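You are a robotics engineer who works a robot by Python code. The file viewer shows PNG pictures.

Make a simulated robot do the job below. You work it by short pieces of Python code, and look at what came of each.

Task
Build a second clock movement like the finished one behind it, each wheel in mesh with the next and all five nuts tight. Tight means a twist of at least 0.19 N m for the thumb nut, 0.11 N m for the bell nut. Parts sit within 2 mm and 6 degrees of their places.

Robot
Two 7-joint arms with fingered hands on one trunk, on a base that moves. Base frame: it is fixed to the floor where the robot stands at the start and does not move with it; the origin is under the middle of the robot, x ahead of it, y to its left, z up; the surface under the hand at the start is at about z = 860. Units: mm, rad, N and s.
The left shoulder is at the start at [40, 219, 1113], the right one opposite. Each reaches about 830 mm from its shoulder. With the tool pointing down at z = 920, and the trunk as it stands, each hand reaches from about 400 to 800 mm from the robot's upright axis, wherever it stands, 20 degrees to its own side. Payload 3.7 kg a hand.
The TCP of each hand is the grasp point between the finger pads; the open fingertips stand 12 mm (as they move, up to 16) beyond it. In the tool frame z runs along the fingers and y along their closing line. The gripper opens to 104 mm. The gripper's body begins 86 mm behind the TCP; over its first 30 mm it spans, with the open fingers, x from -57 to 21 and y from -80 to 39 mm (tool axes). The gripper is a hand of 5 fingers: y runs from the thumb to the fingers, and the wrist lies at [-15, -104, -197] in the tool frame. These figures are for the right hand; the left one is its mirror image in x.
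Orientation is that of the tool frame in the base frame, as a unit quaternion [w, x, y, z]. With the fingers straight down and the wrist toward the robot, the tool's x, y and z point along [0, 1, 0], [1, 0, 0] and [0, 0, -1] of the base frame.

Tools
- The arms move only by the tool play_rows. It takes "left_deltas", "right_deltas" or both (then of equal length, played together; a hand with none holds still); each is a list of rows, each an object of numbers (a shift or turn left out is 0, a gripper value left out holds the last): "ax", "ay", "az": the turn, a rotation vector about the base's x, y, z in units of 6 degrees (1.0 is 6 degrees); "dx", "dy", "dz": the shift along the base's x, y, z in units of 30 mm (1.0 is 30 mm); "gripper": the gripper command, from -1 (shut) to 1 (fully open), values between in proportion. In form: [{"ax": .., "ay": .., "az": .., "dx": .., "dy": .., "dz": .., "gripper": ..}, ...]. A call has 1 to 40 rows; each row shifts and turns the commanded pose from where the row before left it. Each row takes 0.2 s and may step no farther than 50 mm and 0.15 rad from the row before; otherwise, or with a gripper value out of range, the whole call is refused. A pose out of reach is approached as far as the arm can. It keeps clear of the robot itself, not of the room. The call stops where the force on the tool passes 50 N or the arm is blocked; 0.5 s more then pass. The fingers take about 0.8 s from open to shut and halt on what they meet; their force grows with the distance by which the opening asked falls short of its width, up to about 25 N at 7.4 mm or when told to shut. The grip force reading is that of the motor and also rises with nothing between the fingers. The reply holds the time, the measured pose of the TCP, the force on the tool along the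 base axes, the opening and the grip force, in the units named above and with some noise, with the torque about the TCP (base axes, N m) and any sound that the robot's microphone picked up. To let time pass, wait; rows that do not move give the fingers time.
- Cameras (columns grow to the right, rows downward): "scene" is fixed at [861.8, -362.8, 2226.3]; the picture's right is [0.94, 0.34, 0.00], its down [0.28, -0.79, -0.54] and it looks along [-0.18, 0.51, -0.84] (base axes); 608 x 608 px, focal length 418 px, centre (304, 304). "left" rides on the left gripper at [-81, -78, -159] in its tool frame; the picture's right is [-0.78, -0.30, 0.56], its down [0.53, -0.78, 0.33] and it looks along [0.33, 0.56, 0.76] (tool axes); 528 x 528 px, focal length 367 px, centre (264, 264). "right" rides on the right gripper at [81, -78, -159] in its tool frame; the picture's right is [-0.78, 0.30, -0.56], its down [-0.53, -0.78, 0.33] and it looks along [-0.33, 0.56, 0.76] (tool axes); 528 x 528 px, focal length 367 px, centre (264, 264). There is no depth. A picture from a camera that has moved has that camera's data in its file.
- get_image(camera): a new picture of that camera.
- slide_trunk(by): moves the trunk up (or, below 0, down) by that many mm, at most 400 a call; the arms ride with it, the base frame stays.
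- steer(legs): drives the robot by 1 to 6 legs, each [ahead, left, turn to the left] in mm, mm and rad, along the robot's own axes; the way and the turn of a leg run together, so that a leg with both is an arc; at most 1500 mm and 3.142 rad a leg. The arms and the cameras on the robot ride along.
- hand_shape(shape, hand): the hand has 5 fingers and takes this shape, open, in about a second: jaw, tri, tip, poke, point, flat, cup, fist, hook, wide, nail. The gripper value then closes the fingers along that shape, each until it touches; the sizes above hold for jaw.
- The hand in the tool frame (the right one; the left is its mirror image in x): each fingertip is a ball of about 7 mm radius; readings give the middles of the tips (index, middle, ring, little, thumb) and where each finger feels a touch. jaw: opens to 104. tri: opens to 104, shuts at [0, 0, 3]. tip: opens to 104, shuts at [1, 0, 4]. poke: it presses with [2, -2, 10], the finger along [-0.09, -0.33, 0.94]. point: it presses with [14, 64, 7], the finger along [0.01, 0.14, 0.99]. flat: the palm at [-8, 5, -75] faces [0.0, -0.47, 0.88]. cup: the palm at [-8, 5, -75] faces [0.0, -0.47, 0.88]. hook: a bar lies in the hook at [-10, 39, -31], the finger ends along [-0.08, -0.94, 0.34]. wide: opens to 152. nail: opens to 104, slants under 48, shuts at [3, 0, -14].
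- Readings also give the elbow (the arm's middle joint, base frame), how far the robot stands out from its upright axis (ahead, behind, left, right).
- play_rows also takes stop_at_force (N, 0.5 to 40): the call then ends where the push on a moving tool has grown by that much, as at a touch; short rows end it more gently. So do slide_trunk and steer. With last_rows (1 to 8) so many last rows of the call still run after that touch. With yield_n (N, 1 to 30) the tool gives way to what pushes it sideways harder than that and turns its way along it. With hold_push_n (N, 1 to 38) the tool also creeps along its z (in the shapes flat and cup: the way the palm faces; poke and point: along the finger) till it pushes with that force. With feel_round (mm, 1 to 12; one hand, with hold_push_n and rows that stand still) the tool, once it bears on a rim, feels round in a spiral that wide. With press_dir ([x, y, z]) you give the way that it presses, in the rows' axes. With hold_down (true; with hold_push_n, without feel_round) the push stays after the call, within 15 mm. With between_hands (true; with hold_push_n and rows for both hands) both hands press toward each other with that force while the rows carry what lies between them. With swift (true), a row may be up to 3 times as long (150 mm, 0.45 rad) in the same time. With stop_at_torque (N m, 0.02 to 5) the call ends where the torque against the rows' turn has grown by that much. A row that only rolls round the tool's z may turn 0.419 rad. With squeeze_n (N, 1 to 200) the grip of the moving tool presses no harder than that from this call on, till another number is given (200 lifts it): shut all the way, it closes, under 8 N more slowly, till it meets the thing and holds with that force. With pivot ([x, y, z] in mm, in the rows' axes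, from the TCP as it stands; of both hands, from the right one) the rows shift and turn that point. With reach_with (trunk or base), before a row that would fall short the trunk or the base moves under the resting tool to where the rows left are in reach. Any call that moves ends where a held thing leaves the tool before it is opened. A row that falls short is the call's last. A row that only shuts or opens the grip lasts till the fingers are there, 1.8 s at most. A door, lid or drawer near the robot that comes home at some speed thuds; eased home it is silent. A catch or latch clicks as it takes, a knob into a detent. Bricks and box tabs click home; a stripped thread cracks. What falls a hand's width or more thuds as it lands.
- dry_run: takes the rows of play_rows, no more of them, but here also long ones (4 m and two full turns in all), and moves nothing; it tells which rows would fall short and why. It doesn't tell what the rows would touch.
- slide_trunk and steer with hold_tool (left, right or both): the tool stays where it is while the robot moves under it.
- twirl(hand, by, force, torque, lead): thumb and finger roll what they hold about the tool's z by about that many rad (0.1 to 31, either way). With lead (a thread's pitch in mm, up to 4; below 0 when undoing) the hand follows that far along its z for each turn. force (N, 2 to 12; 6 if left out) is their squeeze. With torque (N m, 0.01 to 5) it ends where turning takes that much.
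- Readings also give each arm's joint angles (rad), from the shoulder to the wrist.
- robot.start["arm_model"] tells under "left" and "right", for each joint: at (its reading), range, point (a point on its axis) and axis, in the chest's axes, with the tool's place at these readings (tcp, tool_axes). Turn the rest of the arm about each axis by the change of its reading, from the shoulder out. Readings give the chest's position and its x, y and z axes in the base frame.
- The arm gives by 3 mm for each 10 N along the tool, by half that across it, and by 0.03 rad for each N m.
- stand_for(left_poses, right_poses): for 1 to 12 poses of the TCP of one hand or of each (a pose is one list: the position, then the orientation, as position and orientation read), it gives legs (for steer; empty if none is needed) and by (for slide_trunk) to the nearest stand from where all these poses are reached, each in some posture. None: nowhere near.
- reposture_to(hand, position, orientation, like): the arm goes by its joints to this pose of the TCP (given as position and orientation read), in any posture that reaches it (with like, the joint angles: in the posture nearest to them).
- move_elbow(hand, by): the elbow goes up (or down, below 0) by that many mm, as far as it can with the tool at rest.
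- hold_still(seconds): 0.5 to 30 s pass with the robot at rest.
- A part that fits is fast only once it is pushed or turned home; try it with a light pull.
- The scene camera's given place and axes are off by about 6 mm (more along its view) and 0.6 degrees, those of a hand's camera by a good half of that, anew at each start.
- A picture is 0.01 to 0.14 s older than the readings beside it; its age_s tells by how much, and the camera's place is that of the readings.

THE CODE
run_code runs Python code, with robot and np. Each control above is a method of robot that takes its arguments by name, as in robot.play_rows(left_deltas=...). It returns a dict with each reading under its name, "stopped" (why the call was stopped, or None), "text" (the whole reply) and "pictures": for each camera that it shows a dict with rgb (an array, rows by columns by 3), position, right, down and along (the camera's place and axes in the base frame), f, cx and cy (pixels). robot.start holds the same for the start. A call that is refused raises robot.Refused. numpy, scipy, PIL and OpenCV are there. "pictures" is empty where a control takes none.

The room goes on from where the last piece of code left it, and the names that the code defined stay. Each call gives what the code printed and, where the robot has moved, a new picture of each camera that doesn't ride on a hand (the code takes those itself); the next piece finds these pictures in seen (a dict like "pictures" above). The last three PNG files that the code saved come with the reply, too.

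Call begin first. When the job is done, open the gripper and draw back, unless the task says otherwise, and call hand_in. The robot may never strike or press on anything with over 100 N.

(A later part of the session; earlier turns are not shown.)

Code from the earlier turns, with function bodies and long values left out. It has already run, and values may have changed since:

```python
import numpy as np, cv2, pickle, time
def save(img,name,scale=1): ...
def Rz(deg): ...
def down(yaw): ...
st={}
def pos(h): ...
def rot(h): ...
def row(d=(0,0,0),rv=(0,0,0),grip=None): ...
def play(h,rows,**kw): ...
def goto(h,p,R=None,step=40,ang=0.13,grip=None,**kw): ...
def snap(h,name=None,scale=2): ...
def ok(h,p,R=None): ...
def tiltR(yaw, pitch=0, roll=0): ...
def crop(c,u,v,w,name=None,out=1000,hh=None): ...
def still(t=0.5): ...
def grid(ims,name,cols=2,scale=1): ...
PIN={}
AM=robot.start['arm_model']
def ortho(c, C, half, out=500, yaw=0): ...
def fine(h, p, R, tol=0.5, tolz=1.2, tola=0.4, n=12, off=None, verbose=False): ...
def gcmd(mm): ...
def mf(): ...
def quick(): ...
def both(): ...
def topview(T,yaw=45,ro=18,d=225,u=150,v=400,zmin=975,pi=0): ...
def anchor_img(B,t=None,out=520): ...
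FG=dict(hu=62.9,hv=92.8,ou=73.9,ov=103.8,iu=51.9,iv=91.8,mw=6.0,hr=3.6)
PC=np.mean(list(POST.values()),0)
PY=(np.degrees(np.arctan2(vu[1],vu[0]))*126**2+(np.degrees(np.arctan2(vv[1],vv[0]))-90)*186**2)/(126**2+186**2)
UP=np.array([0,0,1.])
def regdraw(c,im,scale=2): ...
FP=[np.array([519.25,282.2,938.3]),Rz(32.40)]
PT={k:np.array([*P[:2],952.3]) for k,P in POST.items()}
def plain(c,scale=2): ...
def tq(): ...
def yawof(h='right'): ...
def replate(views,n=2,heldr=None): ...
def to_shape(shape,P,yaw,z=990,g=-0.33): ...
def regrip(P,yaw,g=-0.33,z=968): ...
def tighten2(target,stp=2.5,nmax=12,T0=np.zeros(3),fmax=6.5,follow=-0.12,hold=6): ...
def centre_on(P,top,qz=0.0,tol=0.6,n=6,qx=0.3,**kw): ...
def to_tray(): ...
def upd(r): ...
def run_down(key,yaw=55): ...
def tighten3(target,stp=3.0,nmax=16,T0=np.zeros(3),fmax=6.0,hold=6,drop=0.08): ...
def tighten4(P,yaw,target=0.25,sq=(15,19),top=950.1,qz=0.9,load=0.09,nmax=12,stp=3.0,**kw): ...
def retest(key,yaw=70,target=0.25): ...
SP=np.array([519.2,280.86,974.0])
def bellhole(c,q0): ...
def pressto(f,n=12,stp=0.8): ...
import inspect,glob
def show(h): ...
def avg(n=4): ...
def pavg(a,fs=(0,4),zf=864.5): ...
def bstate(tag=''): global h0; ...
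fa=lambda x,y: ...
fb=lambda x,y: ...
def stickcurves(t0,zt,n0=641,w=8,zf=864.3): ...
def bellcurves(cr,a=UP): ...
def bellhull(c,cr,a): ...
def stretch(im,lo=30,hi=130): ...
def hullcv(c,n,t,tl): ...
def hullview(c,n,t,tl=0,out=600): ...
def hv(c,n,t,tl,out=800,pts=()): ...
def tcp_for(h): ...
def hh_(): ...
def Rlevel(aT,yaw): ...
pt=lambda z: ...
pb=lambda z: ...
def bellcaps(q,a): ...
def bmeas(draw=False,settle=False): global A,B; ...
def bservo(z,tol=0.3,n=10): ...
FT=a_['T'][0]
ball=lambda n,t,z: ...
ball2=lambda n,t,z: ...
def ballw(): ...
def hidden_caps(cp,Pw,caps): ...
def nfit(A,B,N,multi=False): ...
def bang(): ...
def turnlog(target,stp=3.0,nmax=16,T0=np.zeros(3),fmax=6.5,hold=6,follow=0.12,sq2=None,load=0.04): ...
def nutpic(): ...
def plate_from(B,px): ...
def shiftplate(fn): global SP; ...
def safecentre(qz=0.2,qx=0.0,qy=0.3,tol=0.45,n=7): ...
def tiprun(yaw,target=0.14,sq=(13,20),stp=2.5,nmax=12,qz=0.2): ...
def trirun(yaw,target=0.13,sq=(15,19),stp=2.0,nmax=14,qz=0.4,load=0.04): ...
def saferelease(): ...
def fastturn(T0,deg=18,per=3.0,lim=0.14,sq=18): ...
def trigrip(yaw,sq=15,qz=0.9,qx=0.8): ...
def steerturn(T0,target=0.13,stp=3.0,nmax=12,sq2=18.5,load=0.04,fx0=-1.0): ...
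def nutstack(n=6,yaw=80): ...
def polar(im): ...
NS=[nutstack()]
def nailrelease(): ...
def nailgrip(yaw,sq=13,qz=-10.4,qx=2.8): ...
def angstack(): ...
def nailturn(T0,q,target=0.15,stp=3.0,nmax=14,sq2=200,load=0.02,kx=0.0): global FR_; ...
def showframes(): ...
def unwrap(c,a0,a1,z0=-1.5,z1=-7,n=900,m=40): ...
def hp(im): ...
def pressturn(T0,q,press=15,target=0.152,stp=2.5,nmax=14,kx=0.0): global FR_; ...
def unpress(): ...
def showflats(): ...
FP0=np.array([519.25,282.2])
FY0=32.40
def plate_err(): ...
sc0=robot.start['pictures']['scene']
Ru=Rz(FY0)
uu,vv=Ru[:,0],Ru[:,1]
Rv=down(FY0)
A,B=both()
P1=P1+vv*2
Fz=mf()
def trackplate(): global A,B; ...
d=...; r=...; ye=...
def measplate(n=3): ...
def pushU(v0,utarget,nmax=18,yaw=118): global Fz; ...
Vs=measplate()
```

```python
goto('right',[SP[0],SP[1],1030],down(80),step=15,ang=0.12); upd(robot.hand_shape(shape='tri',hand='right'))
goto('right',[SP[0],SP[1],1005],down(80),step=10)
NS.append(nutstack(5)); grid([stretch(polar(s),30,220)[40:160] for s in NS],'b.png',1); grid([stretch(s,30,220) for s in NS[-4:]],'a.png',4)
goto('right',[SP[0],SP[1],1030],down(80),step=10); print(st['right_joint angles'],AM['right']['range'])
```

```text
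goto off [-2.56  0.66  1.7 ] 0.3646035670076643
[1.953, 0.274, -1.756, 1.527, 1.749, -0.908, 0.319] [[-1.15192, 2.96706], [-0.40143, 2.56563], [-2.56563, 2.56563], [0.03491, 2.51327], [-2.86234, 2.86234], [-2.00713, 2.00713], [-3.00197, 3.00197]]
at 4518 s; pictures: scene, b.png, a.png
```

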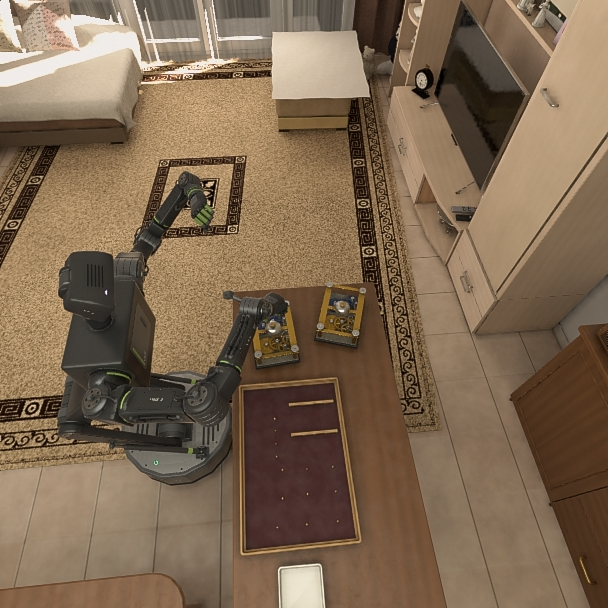

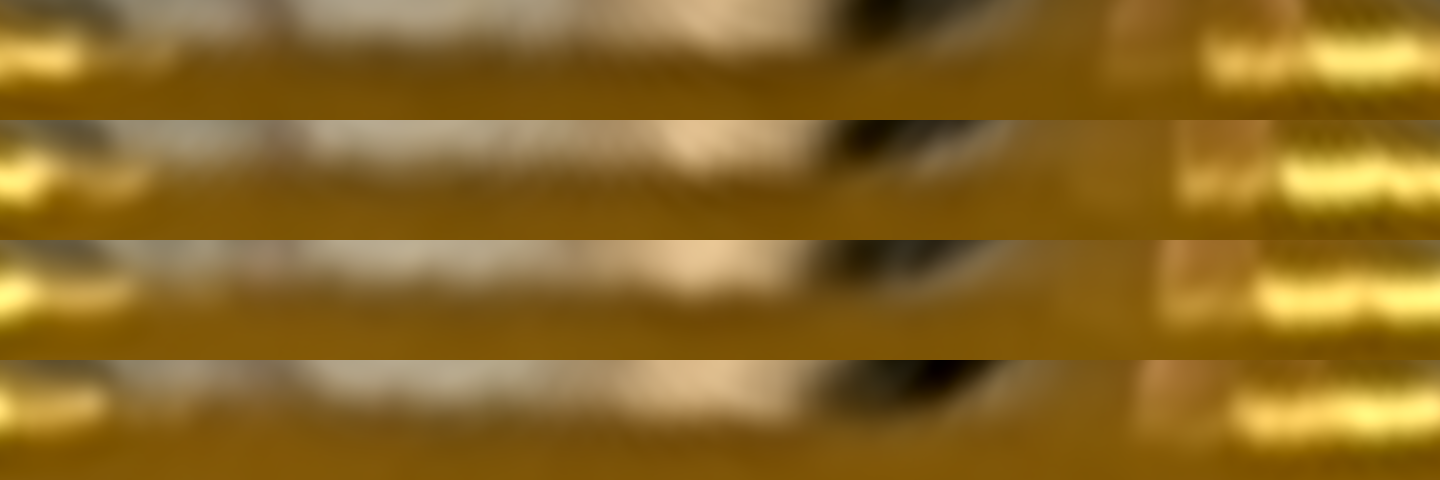

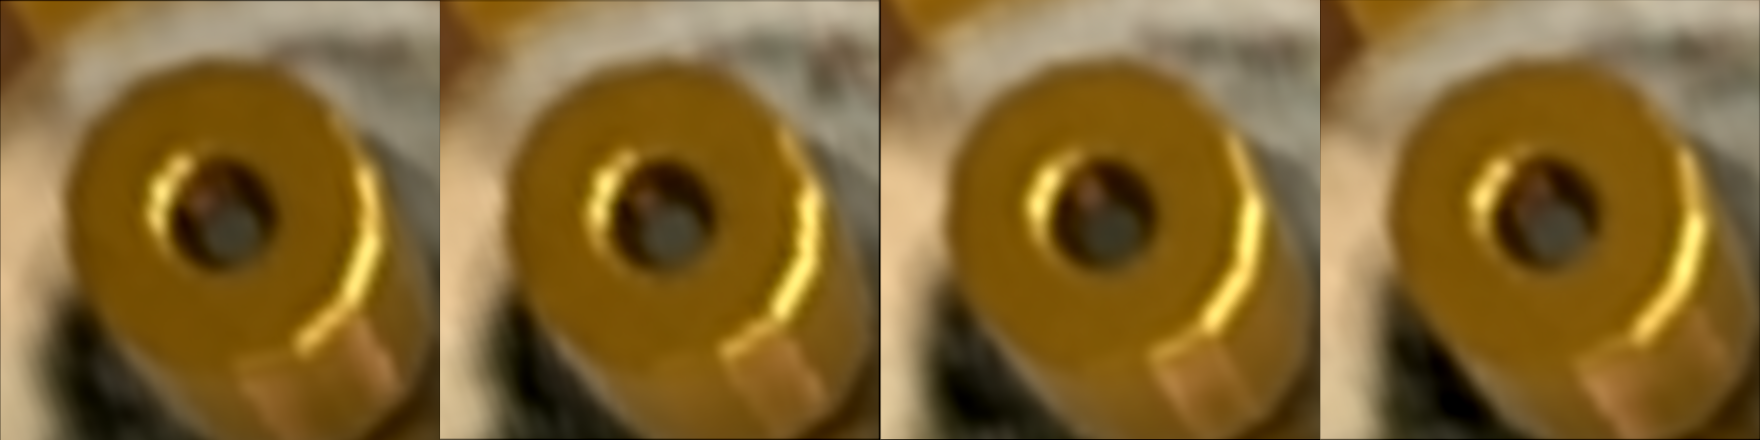

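```python
def fingerpush(cpt,dirv,yaw,done,nmax=16,pitch=-6):
    # cpt: contact point on the frame's outer edge (frame axes), dirv: push direction (world)
    global Fz
    Rp=tiltR(yaw,pitch,0); Bc=FP[0]+FP[1]@[*cpt,0]-dirv*(7.5+7); Bc[2]=931.0; P1=Bc-Rp@FT; assert ok('right',P1,Rp) and ok('right',P1+dirv*40,Rp)
    goto('right',P1+[0,0,90],Rp,step=20,ang=0.1); goto('right',P1+[0,0,28],Rp,step=8,stop_at_force=3); fine('right',P1+[0,0,22],Rp,tol=0.8,n=4)
    r=goto('right',P1,Rp,step=4,stop_at_force=3); still(); Fz=mf(); bw=pos('right')+rot('right')@np.array(st['right_fingertips'][0]); print(r['stopped'],Fz,'ball',FP[1].T@(bw-FP[0]))
    okk=not r['stopped'] and abs(bw[2]-931)<2.5; fmax=0; d,ye=plate_err()
    for i in range(nmax if okk else 0):
        f=-(mf()-Fz)@dirv; stp=4.0 if f<8 else min(3.0,max(0.8,done(d,ye)*0.7))
        r=play('right',[row(dirv*stp/3)]*3+[row()]*3); F=mf()-Fz; f=-F@dirv; bw=pos('right')+rot('right')@np.array(st['right_fingertips'][0]); print('F',Ru.T@F,'ball',Ru.T@(bw-[*FP0,938.3]),end=' '); d,ye=trackplate(); fmax=max(fmax,f)
        if r['stopped'] or f>23 or f<fmax-6 or bw[2]>937 or done(d,ye)<0.5: break
    save(regdraw(B,plain(B)),'a.png')
    for i in range(12):
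        if -(mf()-Fz)@dirv<0.8: break
        play('right',[row(-dirv*1.5)]*2+[row()]*2)
    play('right',[row(-dirv*2)]*2); play('right',[row([0,0,5])]*8,stop_at_force=3); goto('right',pos('right')*[1,1,0]+[0,0,1040],step=15)
goto('right',[SP[0],SP[1],1040],down(32),step=10,ang=0.12); upd(robot.hand_shape(shape='point',hand='right'))
fingerpush((FG['ou'],28),-uu,32.4,lambda d,ye:d[0]-5.5)
```

```text
goto off [-2.71  0.18 -1.96] 0.4821142827374079
None [ 0.05 -0.19  0.15] ball [88.86 29.85 -8.55]
plate off (u,v) [14.17  0.89] yaw -2.21
F [ 0.2   0.51 -0.09] ball [101.01  26.3   -7.85] plate off (u,v) [15.02  2.1 ] yaw -2.26
F [0.47 0.48 0.29] ball [96.74 26.29 -7.05] plate off (u,v) [13.4  1. ] yaw -2.15
F [ 3.7  -0.06 -0.99] ball [94.36 24.39 -7.64] plate off (u,v) [14.35  1.28] yaw -2.17
F [ 7.13  0.04 -0.61] ball [93.65 25.12 -6.15] plate off (u,v) [13.07  1.92] yaw -2.03
F [ 9.12 -1.01  1.32] ball [92.47 23.65 -4.25] plate off (u,v) [14.42  1.56] yaw -2.22
F [10.53 -0.6   2.8 ] ball [92.59 23.89 -3.23] plate off (u,v) [14.46  1.48] yaw -2.15
F [11.97 -0.98  3.28] ball [91.46 24.74 -1.17] plate off (u,v) [14.03  0.12] yaw -2.21
at 4548 s; pictures: scene, a.png
```

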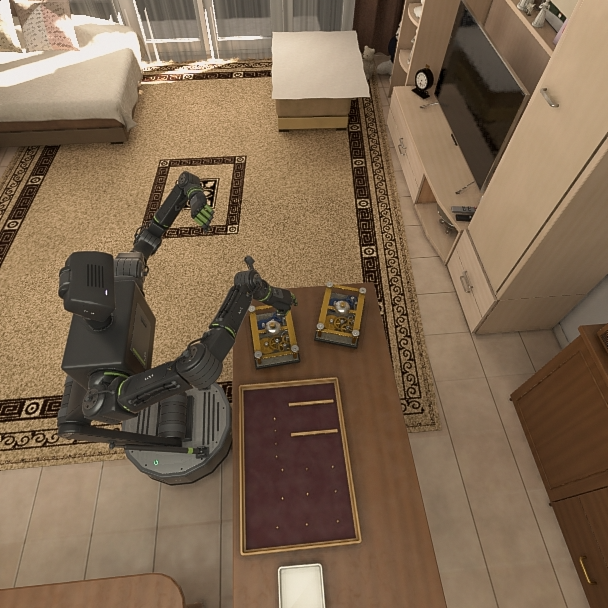

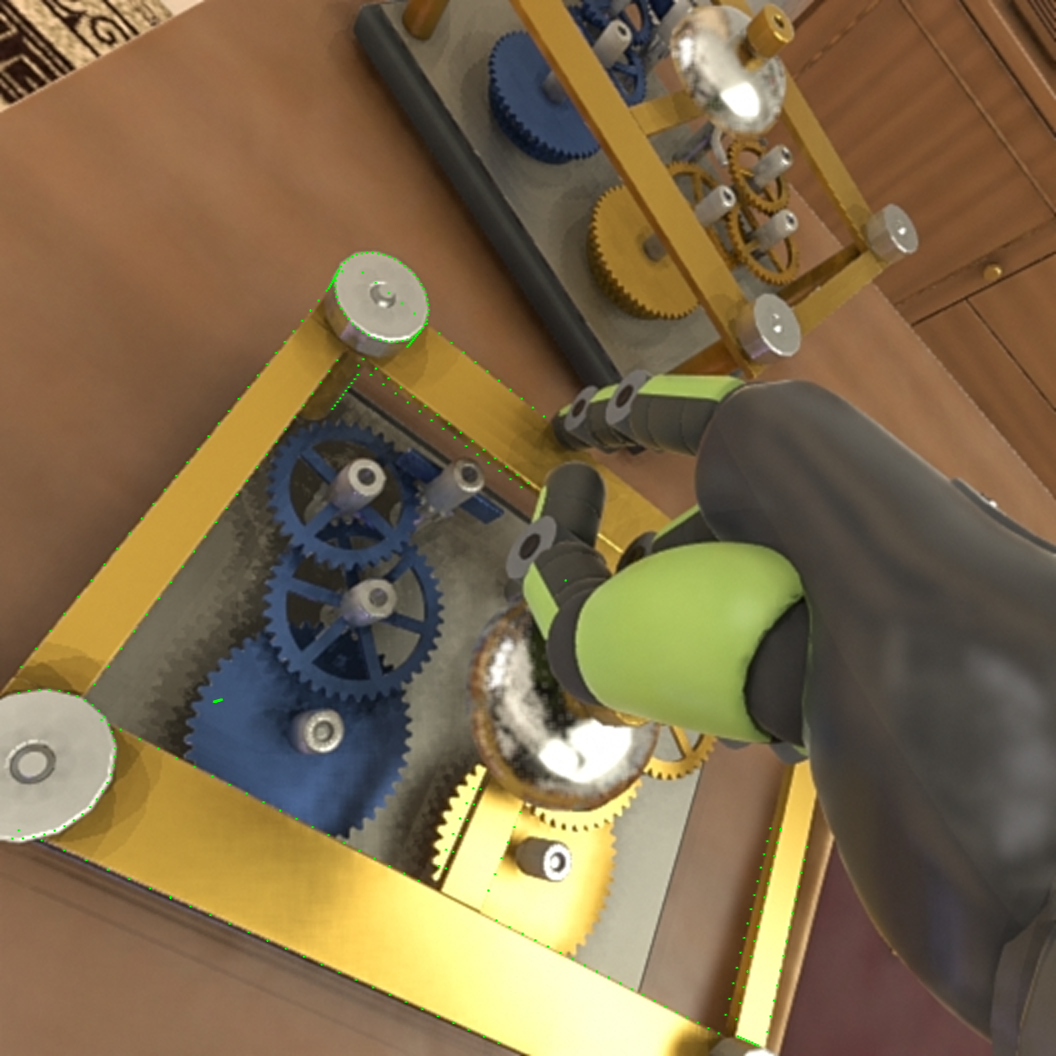

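```python
def pinchpush(cpt,dirv,yaw,done,nmax=16,z=934.0):
    global Fz
    Rp=down(yaw); P1=FP[0]+FP[1]@[*cpt,0]-dirv*(9+7); P1[2]=z; assert ok('right',P1,Rp) and ok('right',P1+dirv*40,Rp)
    play('right',[row(grip=gcmd(4))],squeeze_n=200)
    goto('right',P1+[0,0,90],Rp,step=20,ang=0.1); goto('right',P1+[0,0,28],Rp,step=8,stop_at_force=3); fine('right',P1+[0,0,22],Rp,tol=0.8,n=4)
    r=goto('right',P1,Rp,step=4,stop_at_force=3); still(); Fz=mf(); print(r['stopped'],Fz,'tcp',FP[1].T@(pos('right')-FP[0]),st['right_joint angles'])
    okk=not r['stopped'] and abs(pos('right')[2]-z)<2.5; fmax=0; d,ye=plate_err()
    for i in range(nmax if okk else 0):
        f=-(mf()-Fz)@dirv; stp=4.0 if f<8 else min(3.0,max(0.8,done(d,ye)*0.7))
        r=play('right',[row(dirv*stp/3+UP*np.clip(0.15*(z-pos('right')[2]),-.4,.4))]*3+[row()]*3); F=mf()-Fz; f=-F@dirv; print('F',Ru.T@F,'tcp',Ru.T@(pos('right')-[*FP0,938.3]),end=' '); d,ye=trackplate(); fmax=max(fmax,f)
        if r['stopped'] or f>23 or f<fmax-6 or pos('right')[2]>z+6 or done(d,ye)<0.5: break
    if okk: save(regdraw(B,plain(B)),'a.png')
    for i in range(12):
        if -(mf()-Fz)@dirv<0.8: break
        play('right',[row(-dirv*1.5)]*2+[row()]*2)
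    play('right',[row(-dirv*2)]*2); play('right',[row([0,0,5])]*8,stop_at_force=3); goto('right',pos('right')*[1,1,0]+[0,0,1040],step=15); play('right',[row(grip=gcmd(70))])
upd(robot.hand_shape(shape='tip',hand='right'))
pinchpush((FG['ou'],24),-uu,100,lambda d,ye:d[0]-6); Vs=measplate()
```

```text
goto off [ 0.4  -2.98 -1.2 ] 0.40414952997826725
None [0.14 0.19 0.47] tcp [91.55 24.57 -3.6 ] [1.576, -0.009, -1.555, 0.798, 1.895, -1.033, -0.583]
plate off (u,v) [14.03  0.12] yaw -2.21
F [ 0.05  0.23 -0.14] tcp [102.61  19.57  -4.9 ] plate off (u,v) [13.7   2.43] yaw -2.19
F [ 0.45 -0.05  0.73] tcp [99.81 20.75 -4.9 ] plate off (u,v) [13.56  1.76] yaw -2.07
F [ 1.84 -0.81  2.59] tcp [97.28 20.69 -2.9 ] plate off (u,v) [14.31  2.29] yaw -2.19
F [ 4.47 -1.64  3.81] tcp [93.5  21.08 -2.1 ] plate off (u,v) [13.29  3.71] yaw -2.13
F [10.83 -4.17  5.77] tcp [91.67 17.27 -2.8 ] plate off (u,v) [13.47  3.05] yaw -2.20
F [13.13 -5.23  5.85] tcp [90.35 17.04 -4.3 ] plate off (u,v) [12.26  2.11] yaw -2.38
F [15.95 -6.85  5.87] tcp [89.07 16.9  -2.3 ] plate off (u,v) [12.01  3.51] yaw -1.74
F [16.91 -6.7   6.69] tcp [86.8  17.05 -4.  ] plate off (u,v) [10.18  3.56] yaw -1.22
F [16.95 -6.67  7.5 ] tcp [84.2  16.68 -3.8 ] plate off (u,v) [8.79 3.94] yaw -0.67
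F [17.   -6.39  6.86] tcp [83.58 16.84 -3.2 ] plate off (u,v) [8.44 5.71] yaw -0.31
F [17.7  -6.63  7.82] tcp [80.91 16.16 -4.  ] plate off (u,v) [6.36 5.5 ] yaw 0.28
goto off [ 3.12 -0.45 -0.8 ] 0.2601223795236438
plate moved [0.17 0.32 0.05] cams [[0.2, 0.0, -0.1, -0.0, -0.0, -0.0], [-0.6, 0.1, 0.1, 0.0, 0.1, 0.0], [0.4, -0.1, 0.2, -0.0, -0.1, -0.0]]
plate moved [-0. -0.  0.] cams [[0.2, 0.0, -0.1, -0.0, -0.0, -0.0], [-0.6, 0.1, 0.1, 0.0, 0.1, 0.0], [0.4, -0.1, 0.2, -0.0, -0.1, -0.0]]
PC [522.34 291.02 952.  ] PY 32.71377185735296 SP [521.85 290.87 974.  ]
plate off (u,v) [6.68 5.67] yaw 0.33
at 4598 s; pictures: scene, a.png
```

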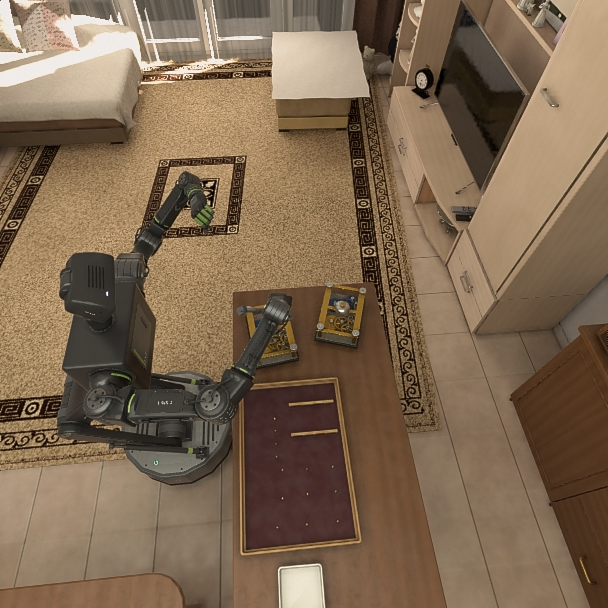

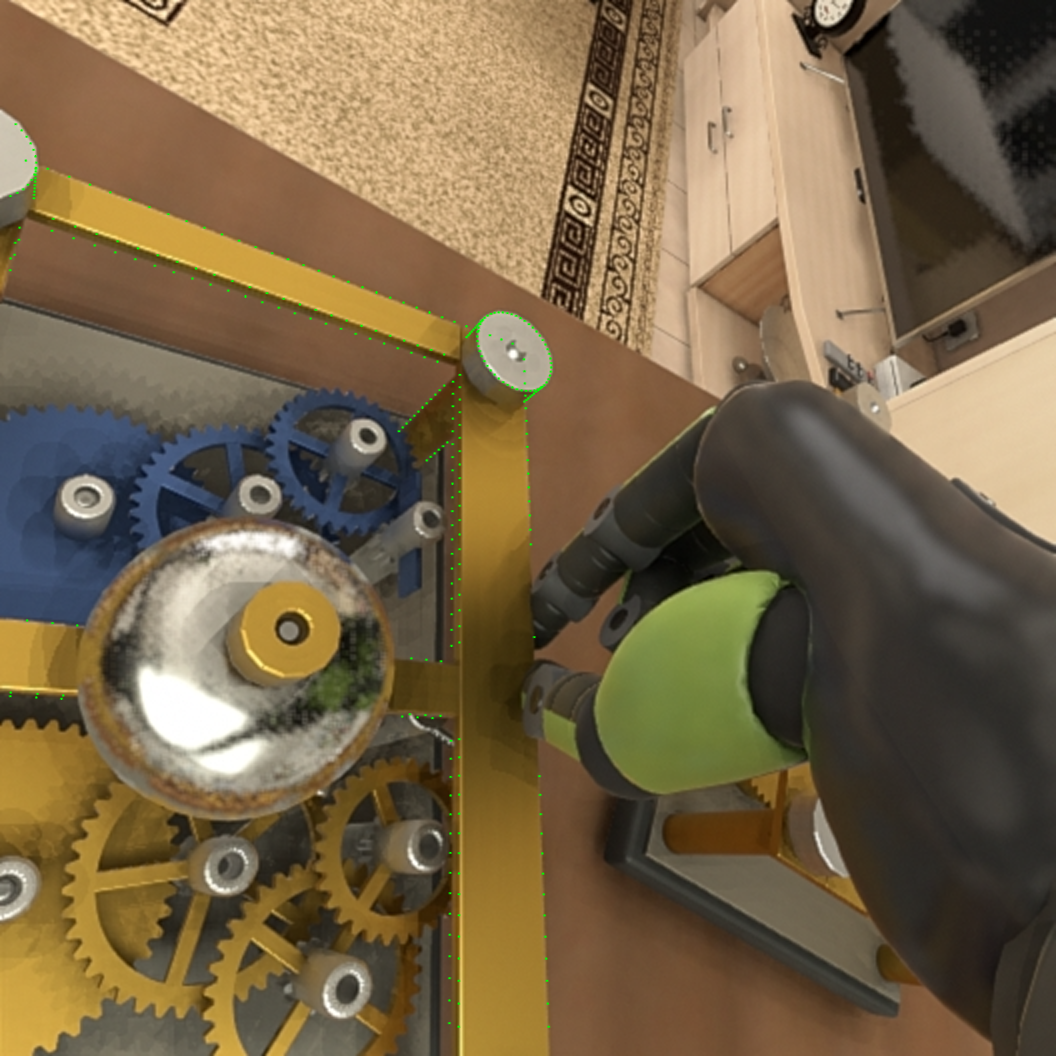

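```python
dv=-uu-0.45*vv; dv/=np.linalg.norm(dv)
pinchpush((FG['ou'],-8),dv,100,lambda d,ye:d[0]-0.2); Vs=measplate()
```

```text
None [-0.13 -0.05  0.02] tcp [89.89 -2.47 -2.8 ] [1.609, 0.068, -1.59, 0.916, 1.911, -1.021, -0.539]
plate off (u,v) [6.68 5.67] yaw 0.33
F [0.37 0.05 0.41] tcp [93.04  3.37 -2.1 ] plate off (u,v) [6.16 6.25] yaw 0.27
F [ 2.2  -0.39  2.54] tcp [88.57  1.   -2.2 ] plate off (u,v) [6.98 6.94] yaw 0.28
F [ 4.09 -0.78  4.86] tcp [85.39 -2.9  -3.9 ] plate off (u,v) [6.84 5.4 ] yaw 0.32
F [ 7.21 -2.12  5.55] tcp [83.8  -3.91 -3.5 ] plate off (u,v) [6.68 5.9 ] yaw 0.24
F [11.45 -4.27  5.73] tcp [82.12 -8.05 -1.9 ] plate off (u,v) [6.1  7.05] yaw 0.26
F [18.03 -3.58  9.32] tcp [81.99 -9.75 -2.1 ] plate off (u,v) [6.21 6.33] yaw 0.26
F [17.98 -6.61  6.86] tcp [ 81.45 -12.84  -4.6 ] plate off (u,v) [5.64 6.8 ] yaw 0.40
F [18.75 -7.29  7.89] tcp [ 78.88 -13.34  -3.7 ] plate off (u,v) [2.78 7.65] yaw 0.59
F [18.55 -6.82  7.9 ] tcp [ 77.01 -14.05  -5.4 ] plate off (u,v) [1.16 9.41] yaw 0.78
F [18.43 -6.77  7.32] tcp [ 77.08 -13.38  -3.3 ] plate off (u,v) [1.36 9.7 ] yaw 0.94
F [18.23 -6.52  7.4 ] tcp [ 75.21 -14.09  -4.6 ] plate off (u,v) [0.87 9.89] yaw 1.05
F [17.67 -6.83  6.85] tcp [ 75.27 -14.37  -4.3 ] plate off (u,v) [1.14 9.42] yaw 0.98
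F [18.52 -6.57  6.97] tcp [ 74.83 -15.63  -4.4 ] plate off (u,v) [0.56 9.76] yaw 1.05
goto off [ 1.8  -0.44  3.7 ] 0.7568303242476063
goto off [-1.7  -0.04 -2.6 ] 0.5145951217509321
plate moved [-1.12 -0.39  0.02] cams [[-0.2, -0.4, -0.2, -0.1, 0.0, 0.0], [0.2, 0.5, 0.1, 0.1, -0.1, 0.0], [0.0, -0.1, -0.2, -0.0, -0.0, 0.0]]
plate moved [-0.01  0.01 -0.01] cams [[-0.3, -0.4, -0.2, -0.1, 0.0, 0.0], [0.2, 0.5, 0.0, 0.1, -0.1, 0.0], [0.0, -0.1, -0.2, -0.0, -0.0, 0.0]]
PC [513.85 290.81 952.  ] PY 33.429705345635085 SP [513.37 290.65 974.  ]
plate off (u,v) [-0.6  10.04] yaw 1.05
at 4648 s; pictures: scene, a.png
```

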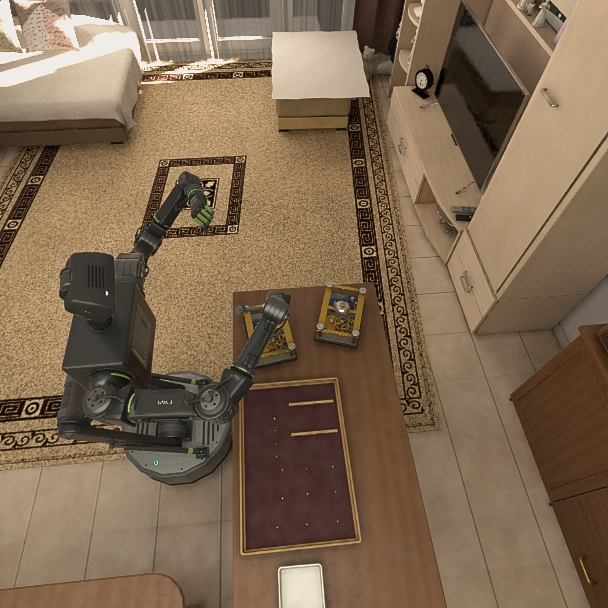

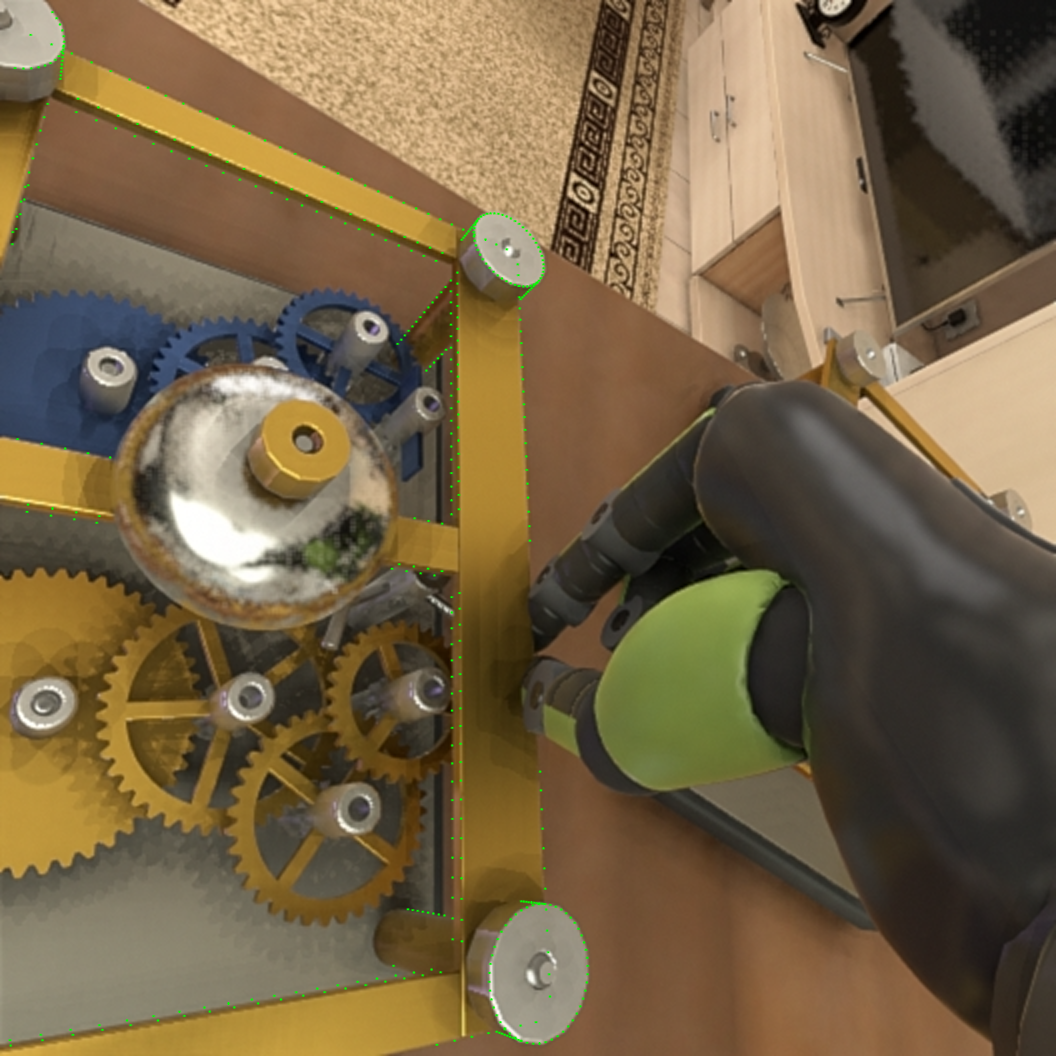

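```python
def pushV(u0,vt=0.3,nmax=20):
    global Fz
    Rv=down(FY0+0.7); P1=FP[0]+FP[1]@[u0,FG['ov']+7.5+8,0]; P1[2]=935.5; assert ok('right',P1,Rv)
    play('right',[row(grip=gcmd(38))],squeeze_n=200); goto('right',P1+[0,0,95],Rv,step=20,ang=0.1); goto('right',P1+[0,0,28],Rv,step=8,stop_at_force=3); fine('right',P1+[0,0,24],Rv,tol=0.8,n=4)
    r=goto('right',P1,Rv,step=4,stop_at_force=3); still(); Fz=mf(); print(r['stopped'],Fz,FP[1].T@(pos('right')-FP[0])); okk=not r['stopped'] and abs(pos('right')[2]-P1[2])<2.5; d,ye=plate_err(); fmax=0
    for i in range(nmax if okk else 0):
        f=(mf()-Fz)@vv; stp=4.0 if f<9 else min(2.5,max(0.8,(d[1]-vt)*0.6)); w=np.radians(np.clip(-0.5*ye+0.3,-0.5,0.7)) if f>9 else 0
        r=play('right',[row(-vv*stp/3,[0,0,w/3])]*3+[row()]*3); F=Ru.T@(mf()-Fz); print('F',F,'yaw %.1f'%yawof(),end=' '); d,ye=trackplate(); fmax=max(fmax,F[1])
        if r['stopped'] or F[1]>22 or F[1]<fmax-6 or d[1]<vt+0.5: break
    for i in range(14):
        if (mf()-Fz)@vv<0.8: break
        play('right',[row(vv*1.5)]*2+[row()]*2)
    play('right',[row(vv*2)]*2); play('right',[row([0,0,5])]*8,stop_at_force=3); goto('right',pos('right')*[1,1,0]+[0,0,1040],step=15); play('right',[row(grip=gcmd(70))])
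pushV(3); Vs=measplate(); sc1=snap('scene'); grid([crop(c,300,335,75,out=750) for c in (sc0,sc1)],'a.png')
```

```text
goto off [ 3.1  -0.08 -0.1 ] 0.18122837352550852
None [-0.09 -0.09  0.15] [  5.1  118.69  -2.9 ]
plate off (u,v) [-0.6  10.04] yaw 1.05
F [ 0.23  0.42 -0.16] yaw 33.2 plate off (u,v) [-1.62  8.33] yaw 0.48
F [ 0.29 -0.02 -0.39] yaw 33.2 plate off (u,v) [-2.12  9.51] yaw 0.33
F [0.29 2.23 1.12] yaw 33.2 plate off (u,v) [-0.94  9.03] yaw 0.48
F [-0.04  6.12  3.73] yaw 33.4 plate off (u,v) [-1.43  9.38] yaw 0.48
F [ 0.07 10.85  5.29] yaw 33.9 plate off (u,v) [-2.    8.72] yaw 0.67
F [-0.29 13.95  6.23] yaw 33.9 plate off (u,v) [-0.4   8.83] yaw 0.66
F [-0.56 15.58  6.46] yaw 33.8 plate off (u,v) [-2.12 11.1 ] yaw 0.49
F [-0.8  18.63  6.28] yaw 34.0 plate off (u,v) [-0.7   9.74] yaw 0.45
F [-0.35 21.47  5.58] yaw 34.0 plate off (u,v) [-2.06  8.39] yaw 0.33
F [-0.5  22.03  5.21] yaw 34.3 plate off (u,v) [-0.79  5.66] yaw 0.28
plate moved [ 0.87 -0.33  0.41] cams [[0.2, -0.2, -0.0, -0.0, -0.0, -0.0], [-0.4, 0.4, 0.2, 0.1, 0.0, 0.0], [0.2, -0.2, -0.1, -0.1, -0.0, -0.0]]
plate moved [0.01 0.03 0.01] cams [[0.2, -0.2, -0.0, -0.0, -0.0, -0.0], [-0.4, 0.4, 0.2, 0.1, 0.0, 0.0], [0.2, -0.2, -0.1, -0.0, -0.0, -0.0]]
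PC [516.92 286.7  952.  ] PY 33.08475547699632 SP [516.44 286.55 974.  ]
plate off (u,v) [-0.21  4.93] yaw 0.70
at 4695 s; pictures: scene, a.png
```

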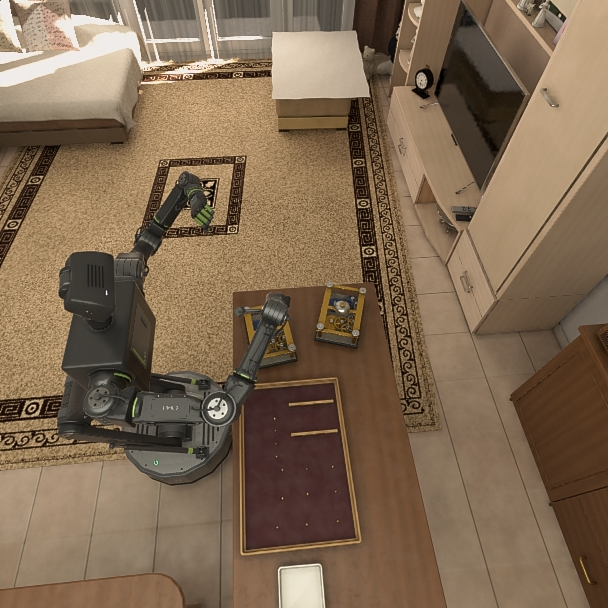

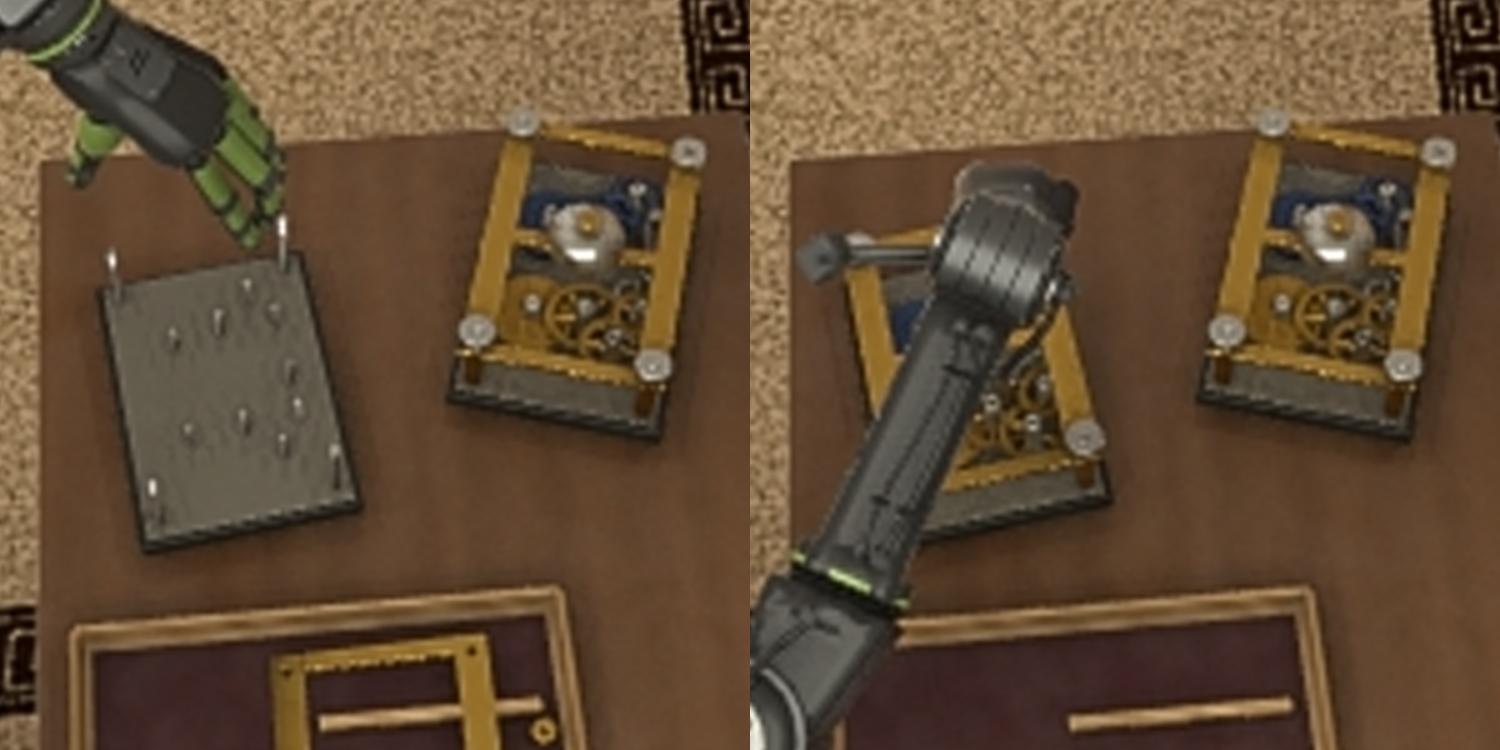

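```python
exec(inspect.getsource(pushV).replace('F[1]>22','F[1]>26').replace('P1[2]=935.5','P1[2]=936.5').replace("row(-vv*stp/3,","row(-vv*stp/3+UP*np.clip(0.03*((mf()-Fz)[2]-2.5),0,.15),"))
pushV(13,vt=0.4); Vs=measplate()
```

```text
None [-0.35 -0.03 -0.24] [ 13.42 121.91  -2.4 ]
plate off (u,v) [-0.21  4.93] yaw 0.70
F [-0.25 -0.16  0.1 ] yaw 33.3 plate off (u,v) [-0.35  4.25] yaw 0.26
F [ 0.18 -0.21  0.45] yaw 33.3 plate off (u,v) [-0.04  4.48] yaw 0.24
F [-0.3   1.46  1.63] yaw 33.3 plate off (u,v) [-1.35  4.24] yaw 0.23
F [0.39 6.66 3.89] yaw 33.4 plate off (u,v) [-0.93  5.42] yaw 0.26
F [ 0.12 10.16  4.55] yaw 33.6 plate off (u,v) [-0.48  3.74] yaw 0.20
F [-0.12 12.78  4.3 ] yaw 33.9 plate off (u,v) [-0.49  3.91] yaw 0.15
F [ 0.26 15.03  4.39] yaw 34.6 plate off (u,v) [-1.32  4.91] yaw 0.24
F [ 0.04 17.87  3.76] yaw 34.7 plate off (u,v) [-1.58  5.71] yaw 0.17
F [-0.24  6.89 16.8 ] yaw 33.9 plate off (u,v) [0.08 4.82] yaw 0.49
STOPPED: stopped in row 5 (right hand): the held thing left the tool; the commanded pose is now the measured one
goto off [-2.23 -1.51 -2.4 ] 0.5036494549567792
plate moved [-0.26 -0.51  0.18] cams [[0.1, 0.4, 0.0, 0.1, -0.0, 0.0], [-0.3, -0.1, -0.1, -0.0, 0.1, -0.0], [0.2, -0.2, 0.1, -0.0, -0.0, -0.0]]
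plate moved [-0.    0.01 -0.  ] cams [[0.1, 0.4, 0.0, 0.1, -0.0, 0.0], [-0.3, -0.1, -0.1, -0.0, 0.1, -0.0], [0.2, -0.2, 0.1, -0.0, -0.0, -0.0]]
PC [516.95 286.25 952.  ] PY 33.04969187766757 SP [516.47 286.1  974.  ]
plate off (u,v) [-0.42  4.53] yaw 0.67
at 4736 s; pictures: scene
```

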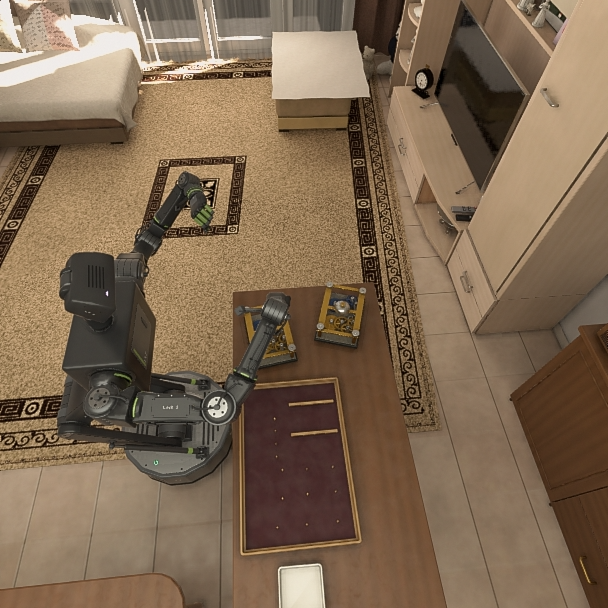

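```python
import inspect
r=robot.hold_still(seconds=0.5)
print(r['text'])
print(PIN)
print(PT)
```

```text
time: 4736.3
left_position: [218.3, 521.5, 1099.6]
left_orientation: [0.23, 0.852, 0.186, 0.431]
left_ft_force: [-0.5, -0.3, 0.0]
left_mean force: [0.16, 0.01, -0.08]
left_ft_torque: [-0.02, 0.02, -0.02]
left_finger_gap: 0.0
left_finger_force: 0.0
left_shape: fist
left_fingertips: [[-4.9, -4.9, -58.0], [9.9, -6.1, -58.0], [25.2, -10.4, -62.8], [37.3, -8.8, -67.5], [-19.6, 19.0, -19.2]]
left_joint angles: [-0.115, 0.991, 0.949, 1.674, 2.48, -1.71, -1.555]
left_elbow: [-79.3, 484.2, 961.4]
right_position: [541.8, 286.9, 1039.6]
right_orientation: [0.001, -0.17, 0.985, 0.0]
right_ft_force: [-0.4, -0.3, -0.2]
right_mean force: [-0.28, -0.1, -0.05]
right_ft_torque: [0.01, -0.01, 0.03]
right_finger_gap: 70.0
right_finger_force: 0.1
right_shape: tip
right_fingertips: [[-0.3, 42.4, 4.0], [-9.3, -3.8, -47.3], [-24.2, -7.0, -55.2], [-36.2, -7.3, -62.3], [-0.1, -43.7, 3.2]]
right_joint angles: [1.632, 0.208, -1.264, 1.244, 1.778, -1.314, -0.426]
right_elbow: [536.9, -63.7, 1143.8]
trunk travel left (down, up): [-359.0, 112.0]
robot x, y, heading: [104.7, 20.8, 0.445]
stands out: [573.0, 370.0, 650.0, 359.0]
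chest position: [112.6, 8.6, 1121.4]
chest axes: [[0.9035, 0.4287, -0.0013], [-0.4286, 0.9034, 0.0159], [0.008, -0.0138, 0.9999]]
{'Y1': array([512.73, 237.56, 910.12]), 'Y2': array([543.78, 260.25, 910.04]), 'Y3': array([577.53, 253.07, 909.93]), 'Y4': array([575.85, 283.51, 909.92]), 'A': array([558.96, 309.44, 909.88]), 'F': array([531.47, 349.76, 910.03]), 'B3': array([505.08, 360.3 , 910.09]), 'B2': array([495.68, 329.38, 910.06]), 'B1': array([469.07, 304.54, 909.99])}
{'FR': array([620.08, 242.44, 953.  ]), 'FL': array([518.4 , 397.85, 953.  ]), 'NL': array([413.43, 329.09, 953.  ]), 'NR': array([514.51, 173.98, 953.  ])}
at 4736 s; pictures: scene
```

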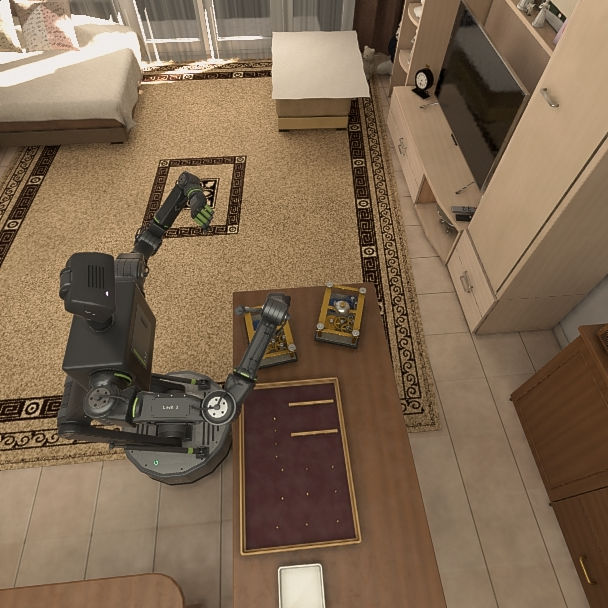

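```python
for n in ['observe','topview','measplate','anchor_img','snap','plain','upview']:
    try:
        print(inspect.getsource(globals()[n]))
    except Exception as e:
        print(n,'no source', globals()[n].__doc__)
c=snap('right','fin0.png',2)
```

```text
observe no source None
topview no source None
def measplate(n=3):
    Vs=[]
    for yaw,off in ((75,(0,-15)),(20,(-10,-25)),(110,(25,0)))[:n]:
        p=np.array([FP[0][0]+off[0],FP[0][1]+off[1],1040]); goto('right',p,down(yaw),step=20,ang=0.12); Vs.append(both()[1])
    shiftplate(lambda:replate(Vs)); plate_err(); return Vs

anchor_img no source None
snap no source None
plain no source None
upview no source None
at 4736 s; pictures: fin0.png
```

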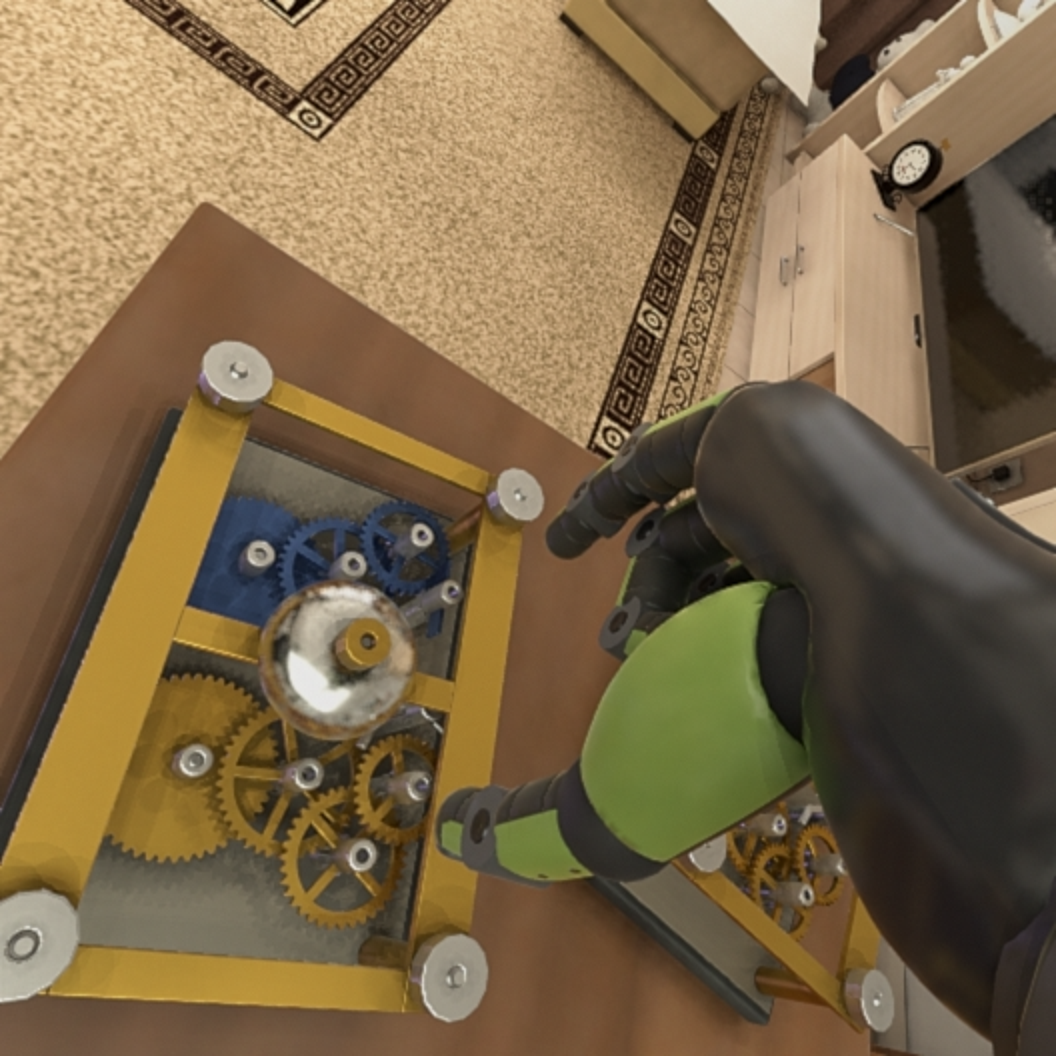

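```python
goto('right',pos('right')+np.array([0,0,15]),rot('right'),step=15)
A=PIN['A'].copy(); A[2]=916
Vv=[]
for yaw in (100,60):
    try:
        B=topview(A,yaw=yaw,zmin=1020,d=260)
        print(yaw,pos('right'),type(B), len(B))
        Vv.append(B)
    except Exception as e: print(yaw,e)
c=Vv[-1][1] if isinstance(Vv[-1],tuple) else Vv[-1]
print(type(c), list(c.keys()) if isinstance(c,dict) else None)
```

```text
100 right hand would fall short: row 3 (row 3: the arm is stretched; short by 9.0 mm and 0.035 rad; no clear posture reaches the last pose from here; it does with the base 100.0 mm ahead and 0.0 to the left; it does with the tool turned by [0.209, -0.157, -0.052] rad about the base axes; with reach_with the robot looks for a place from which the rows are in reach)
60 [ 612.4  321.8 1018.8] <class 'tuple'> 2
<class 'dict'> ['position', 'right', 'down', 'along', 'f', 'cx', 'cy', 'age_s', 'rgb', 'hand', 'tp', 'tR', 'tips', 'id', 'rp', 'rR', 'rt']
at 4740 s; pictures: scene
```

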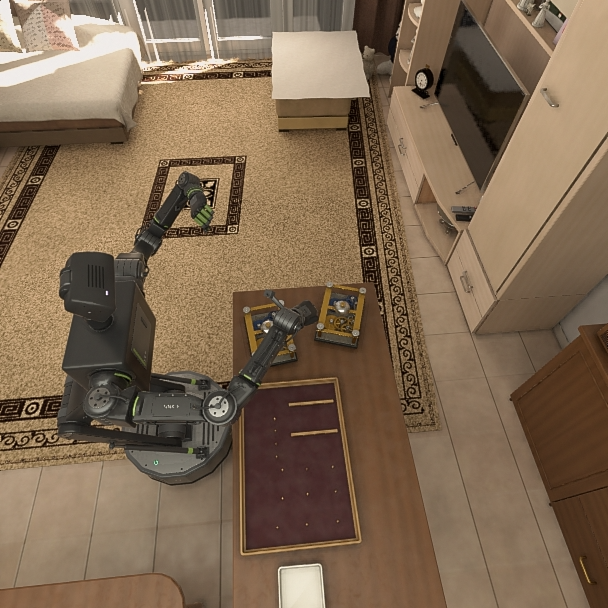

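```python
save(c['rgb'],'fin1.png',2)
im=ortho(c,np.array([PC[0]+20,PC[1]+10,916]),75,out=1000,yaw=np.radians(PY))
save(im,'fin2.png')
try:
    im2=anchor_img(Vv[-1]); save(im2,'fin3.png',2)
except Exception as e: print(e)
print(c['position'])
```

```text
tuple indices must be integers or slices, not str
[ 549.5  267.  1196.9]
at 4740 s; pictures: fin1.png, fin2.png
```

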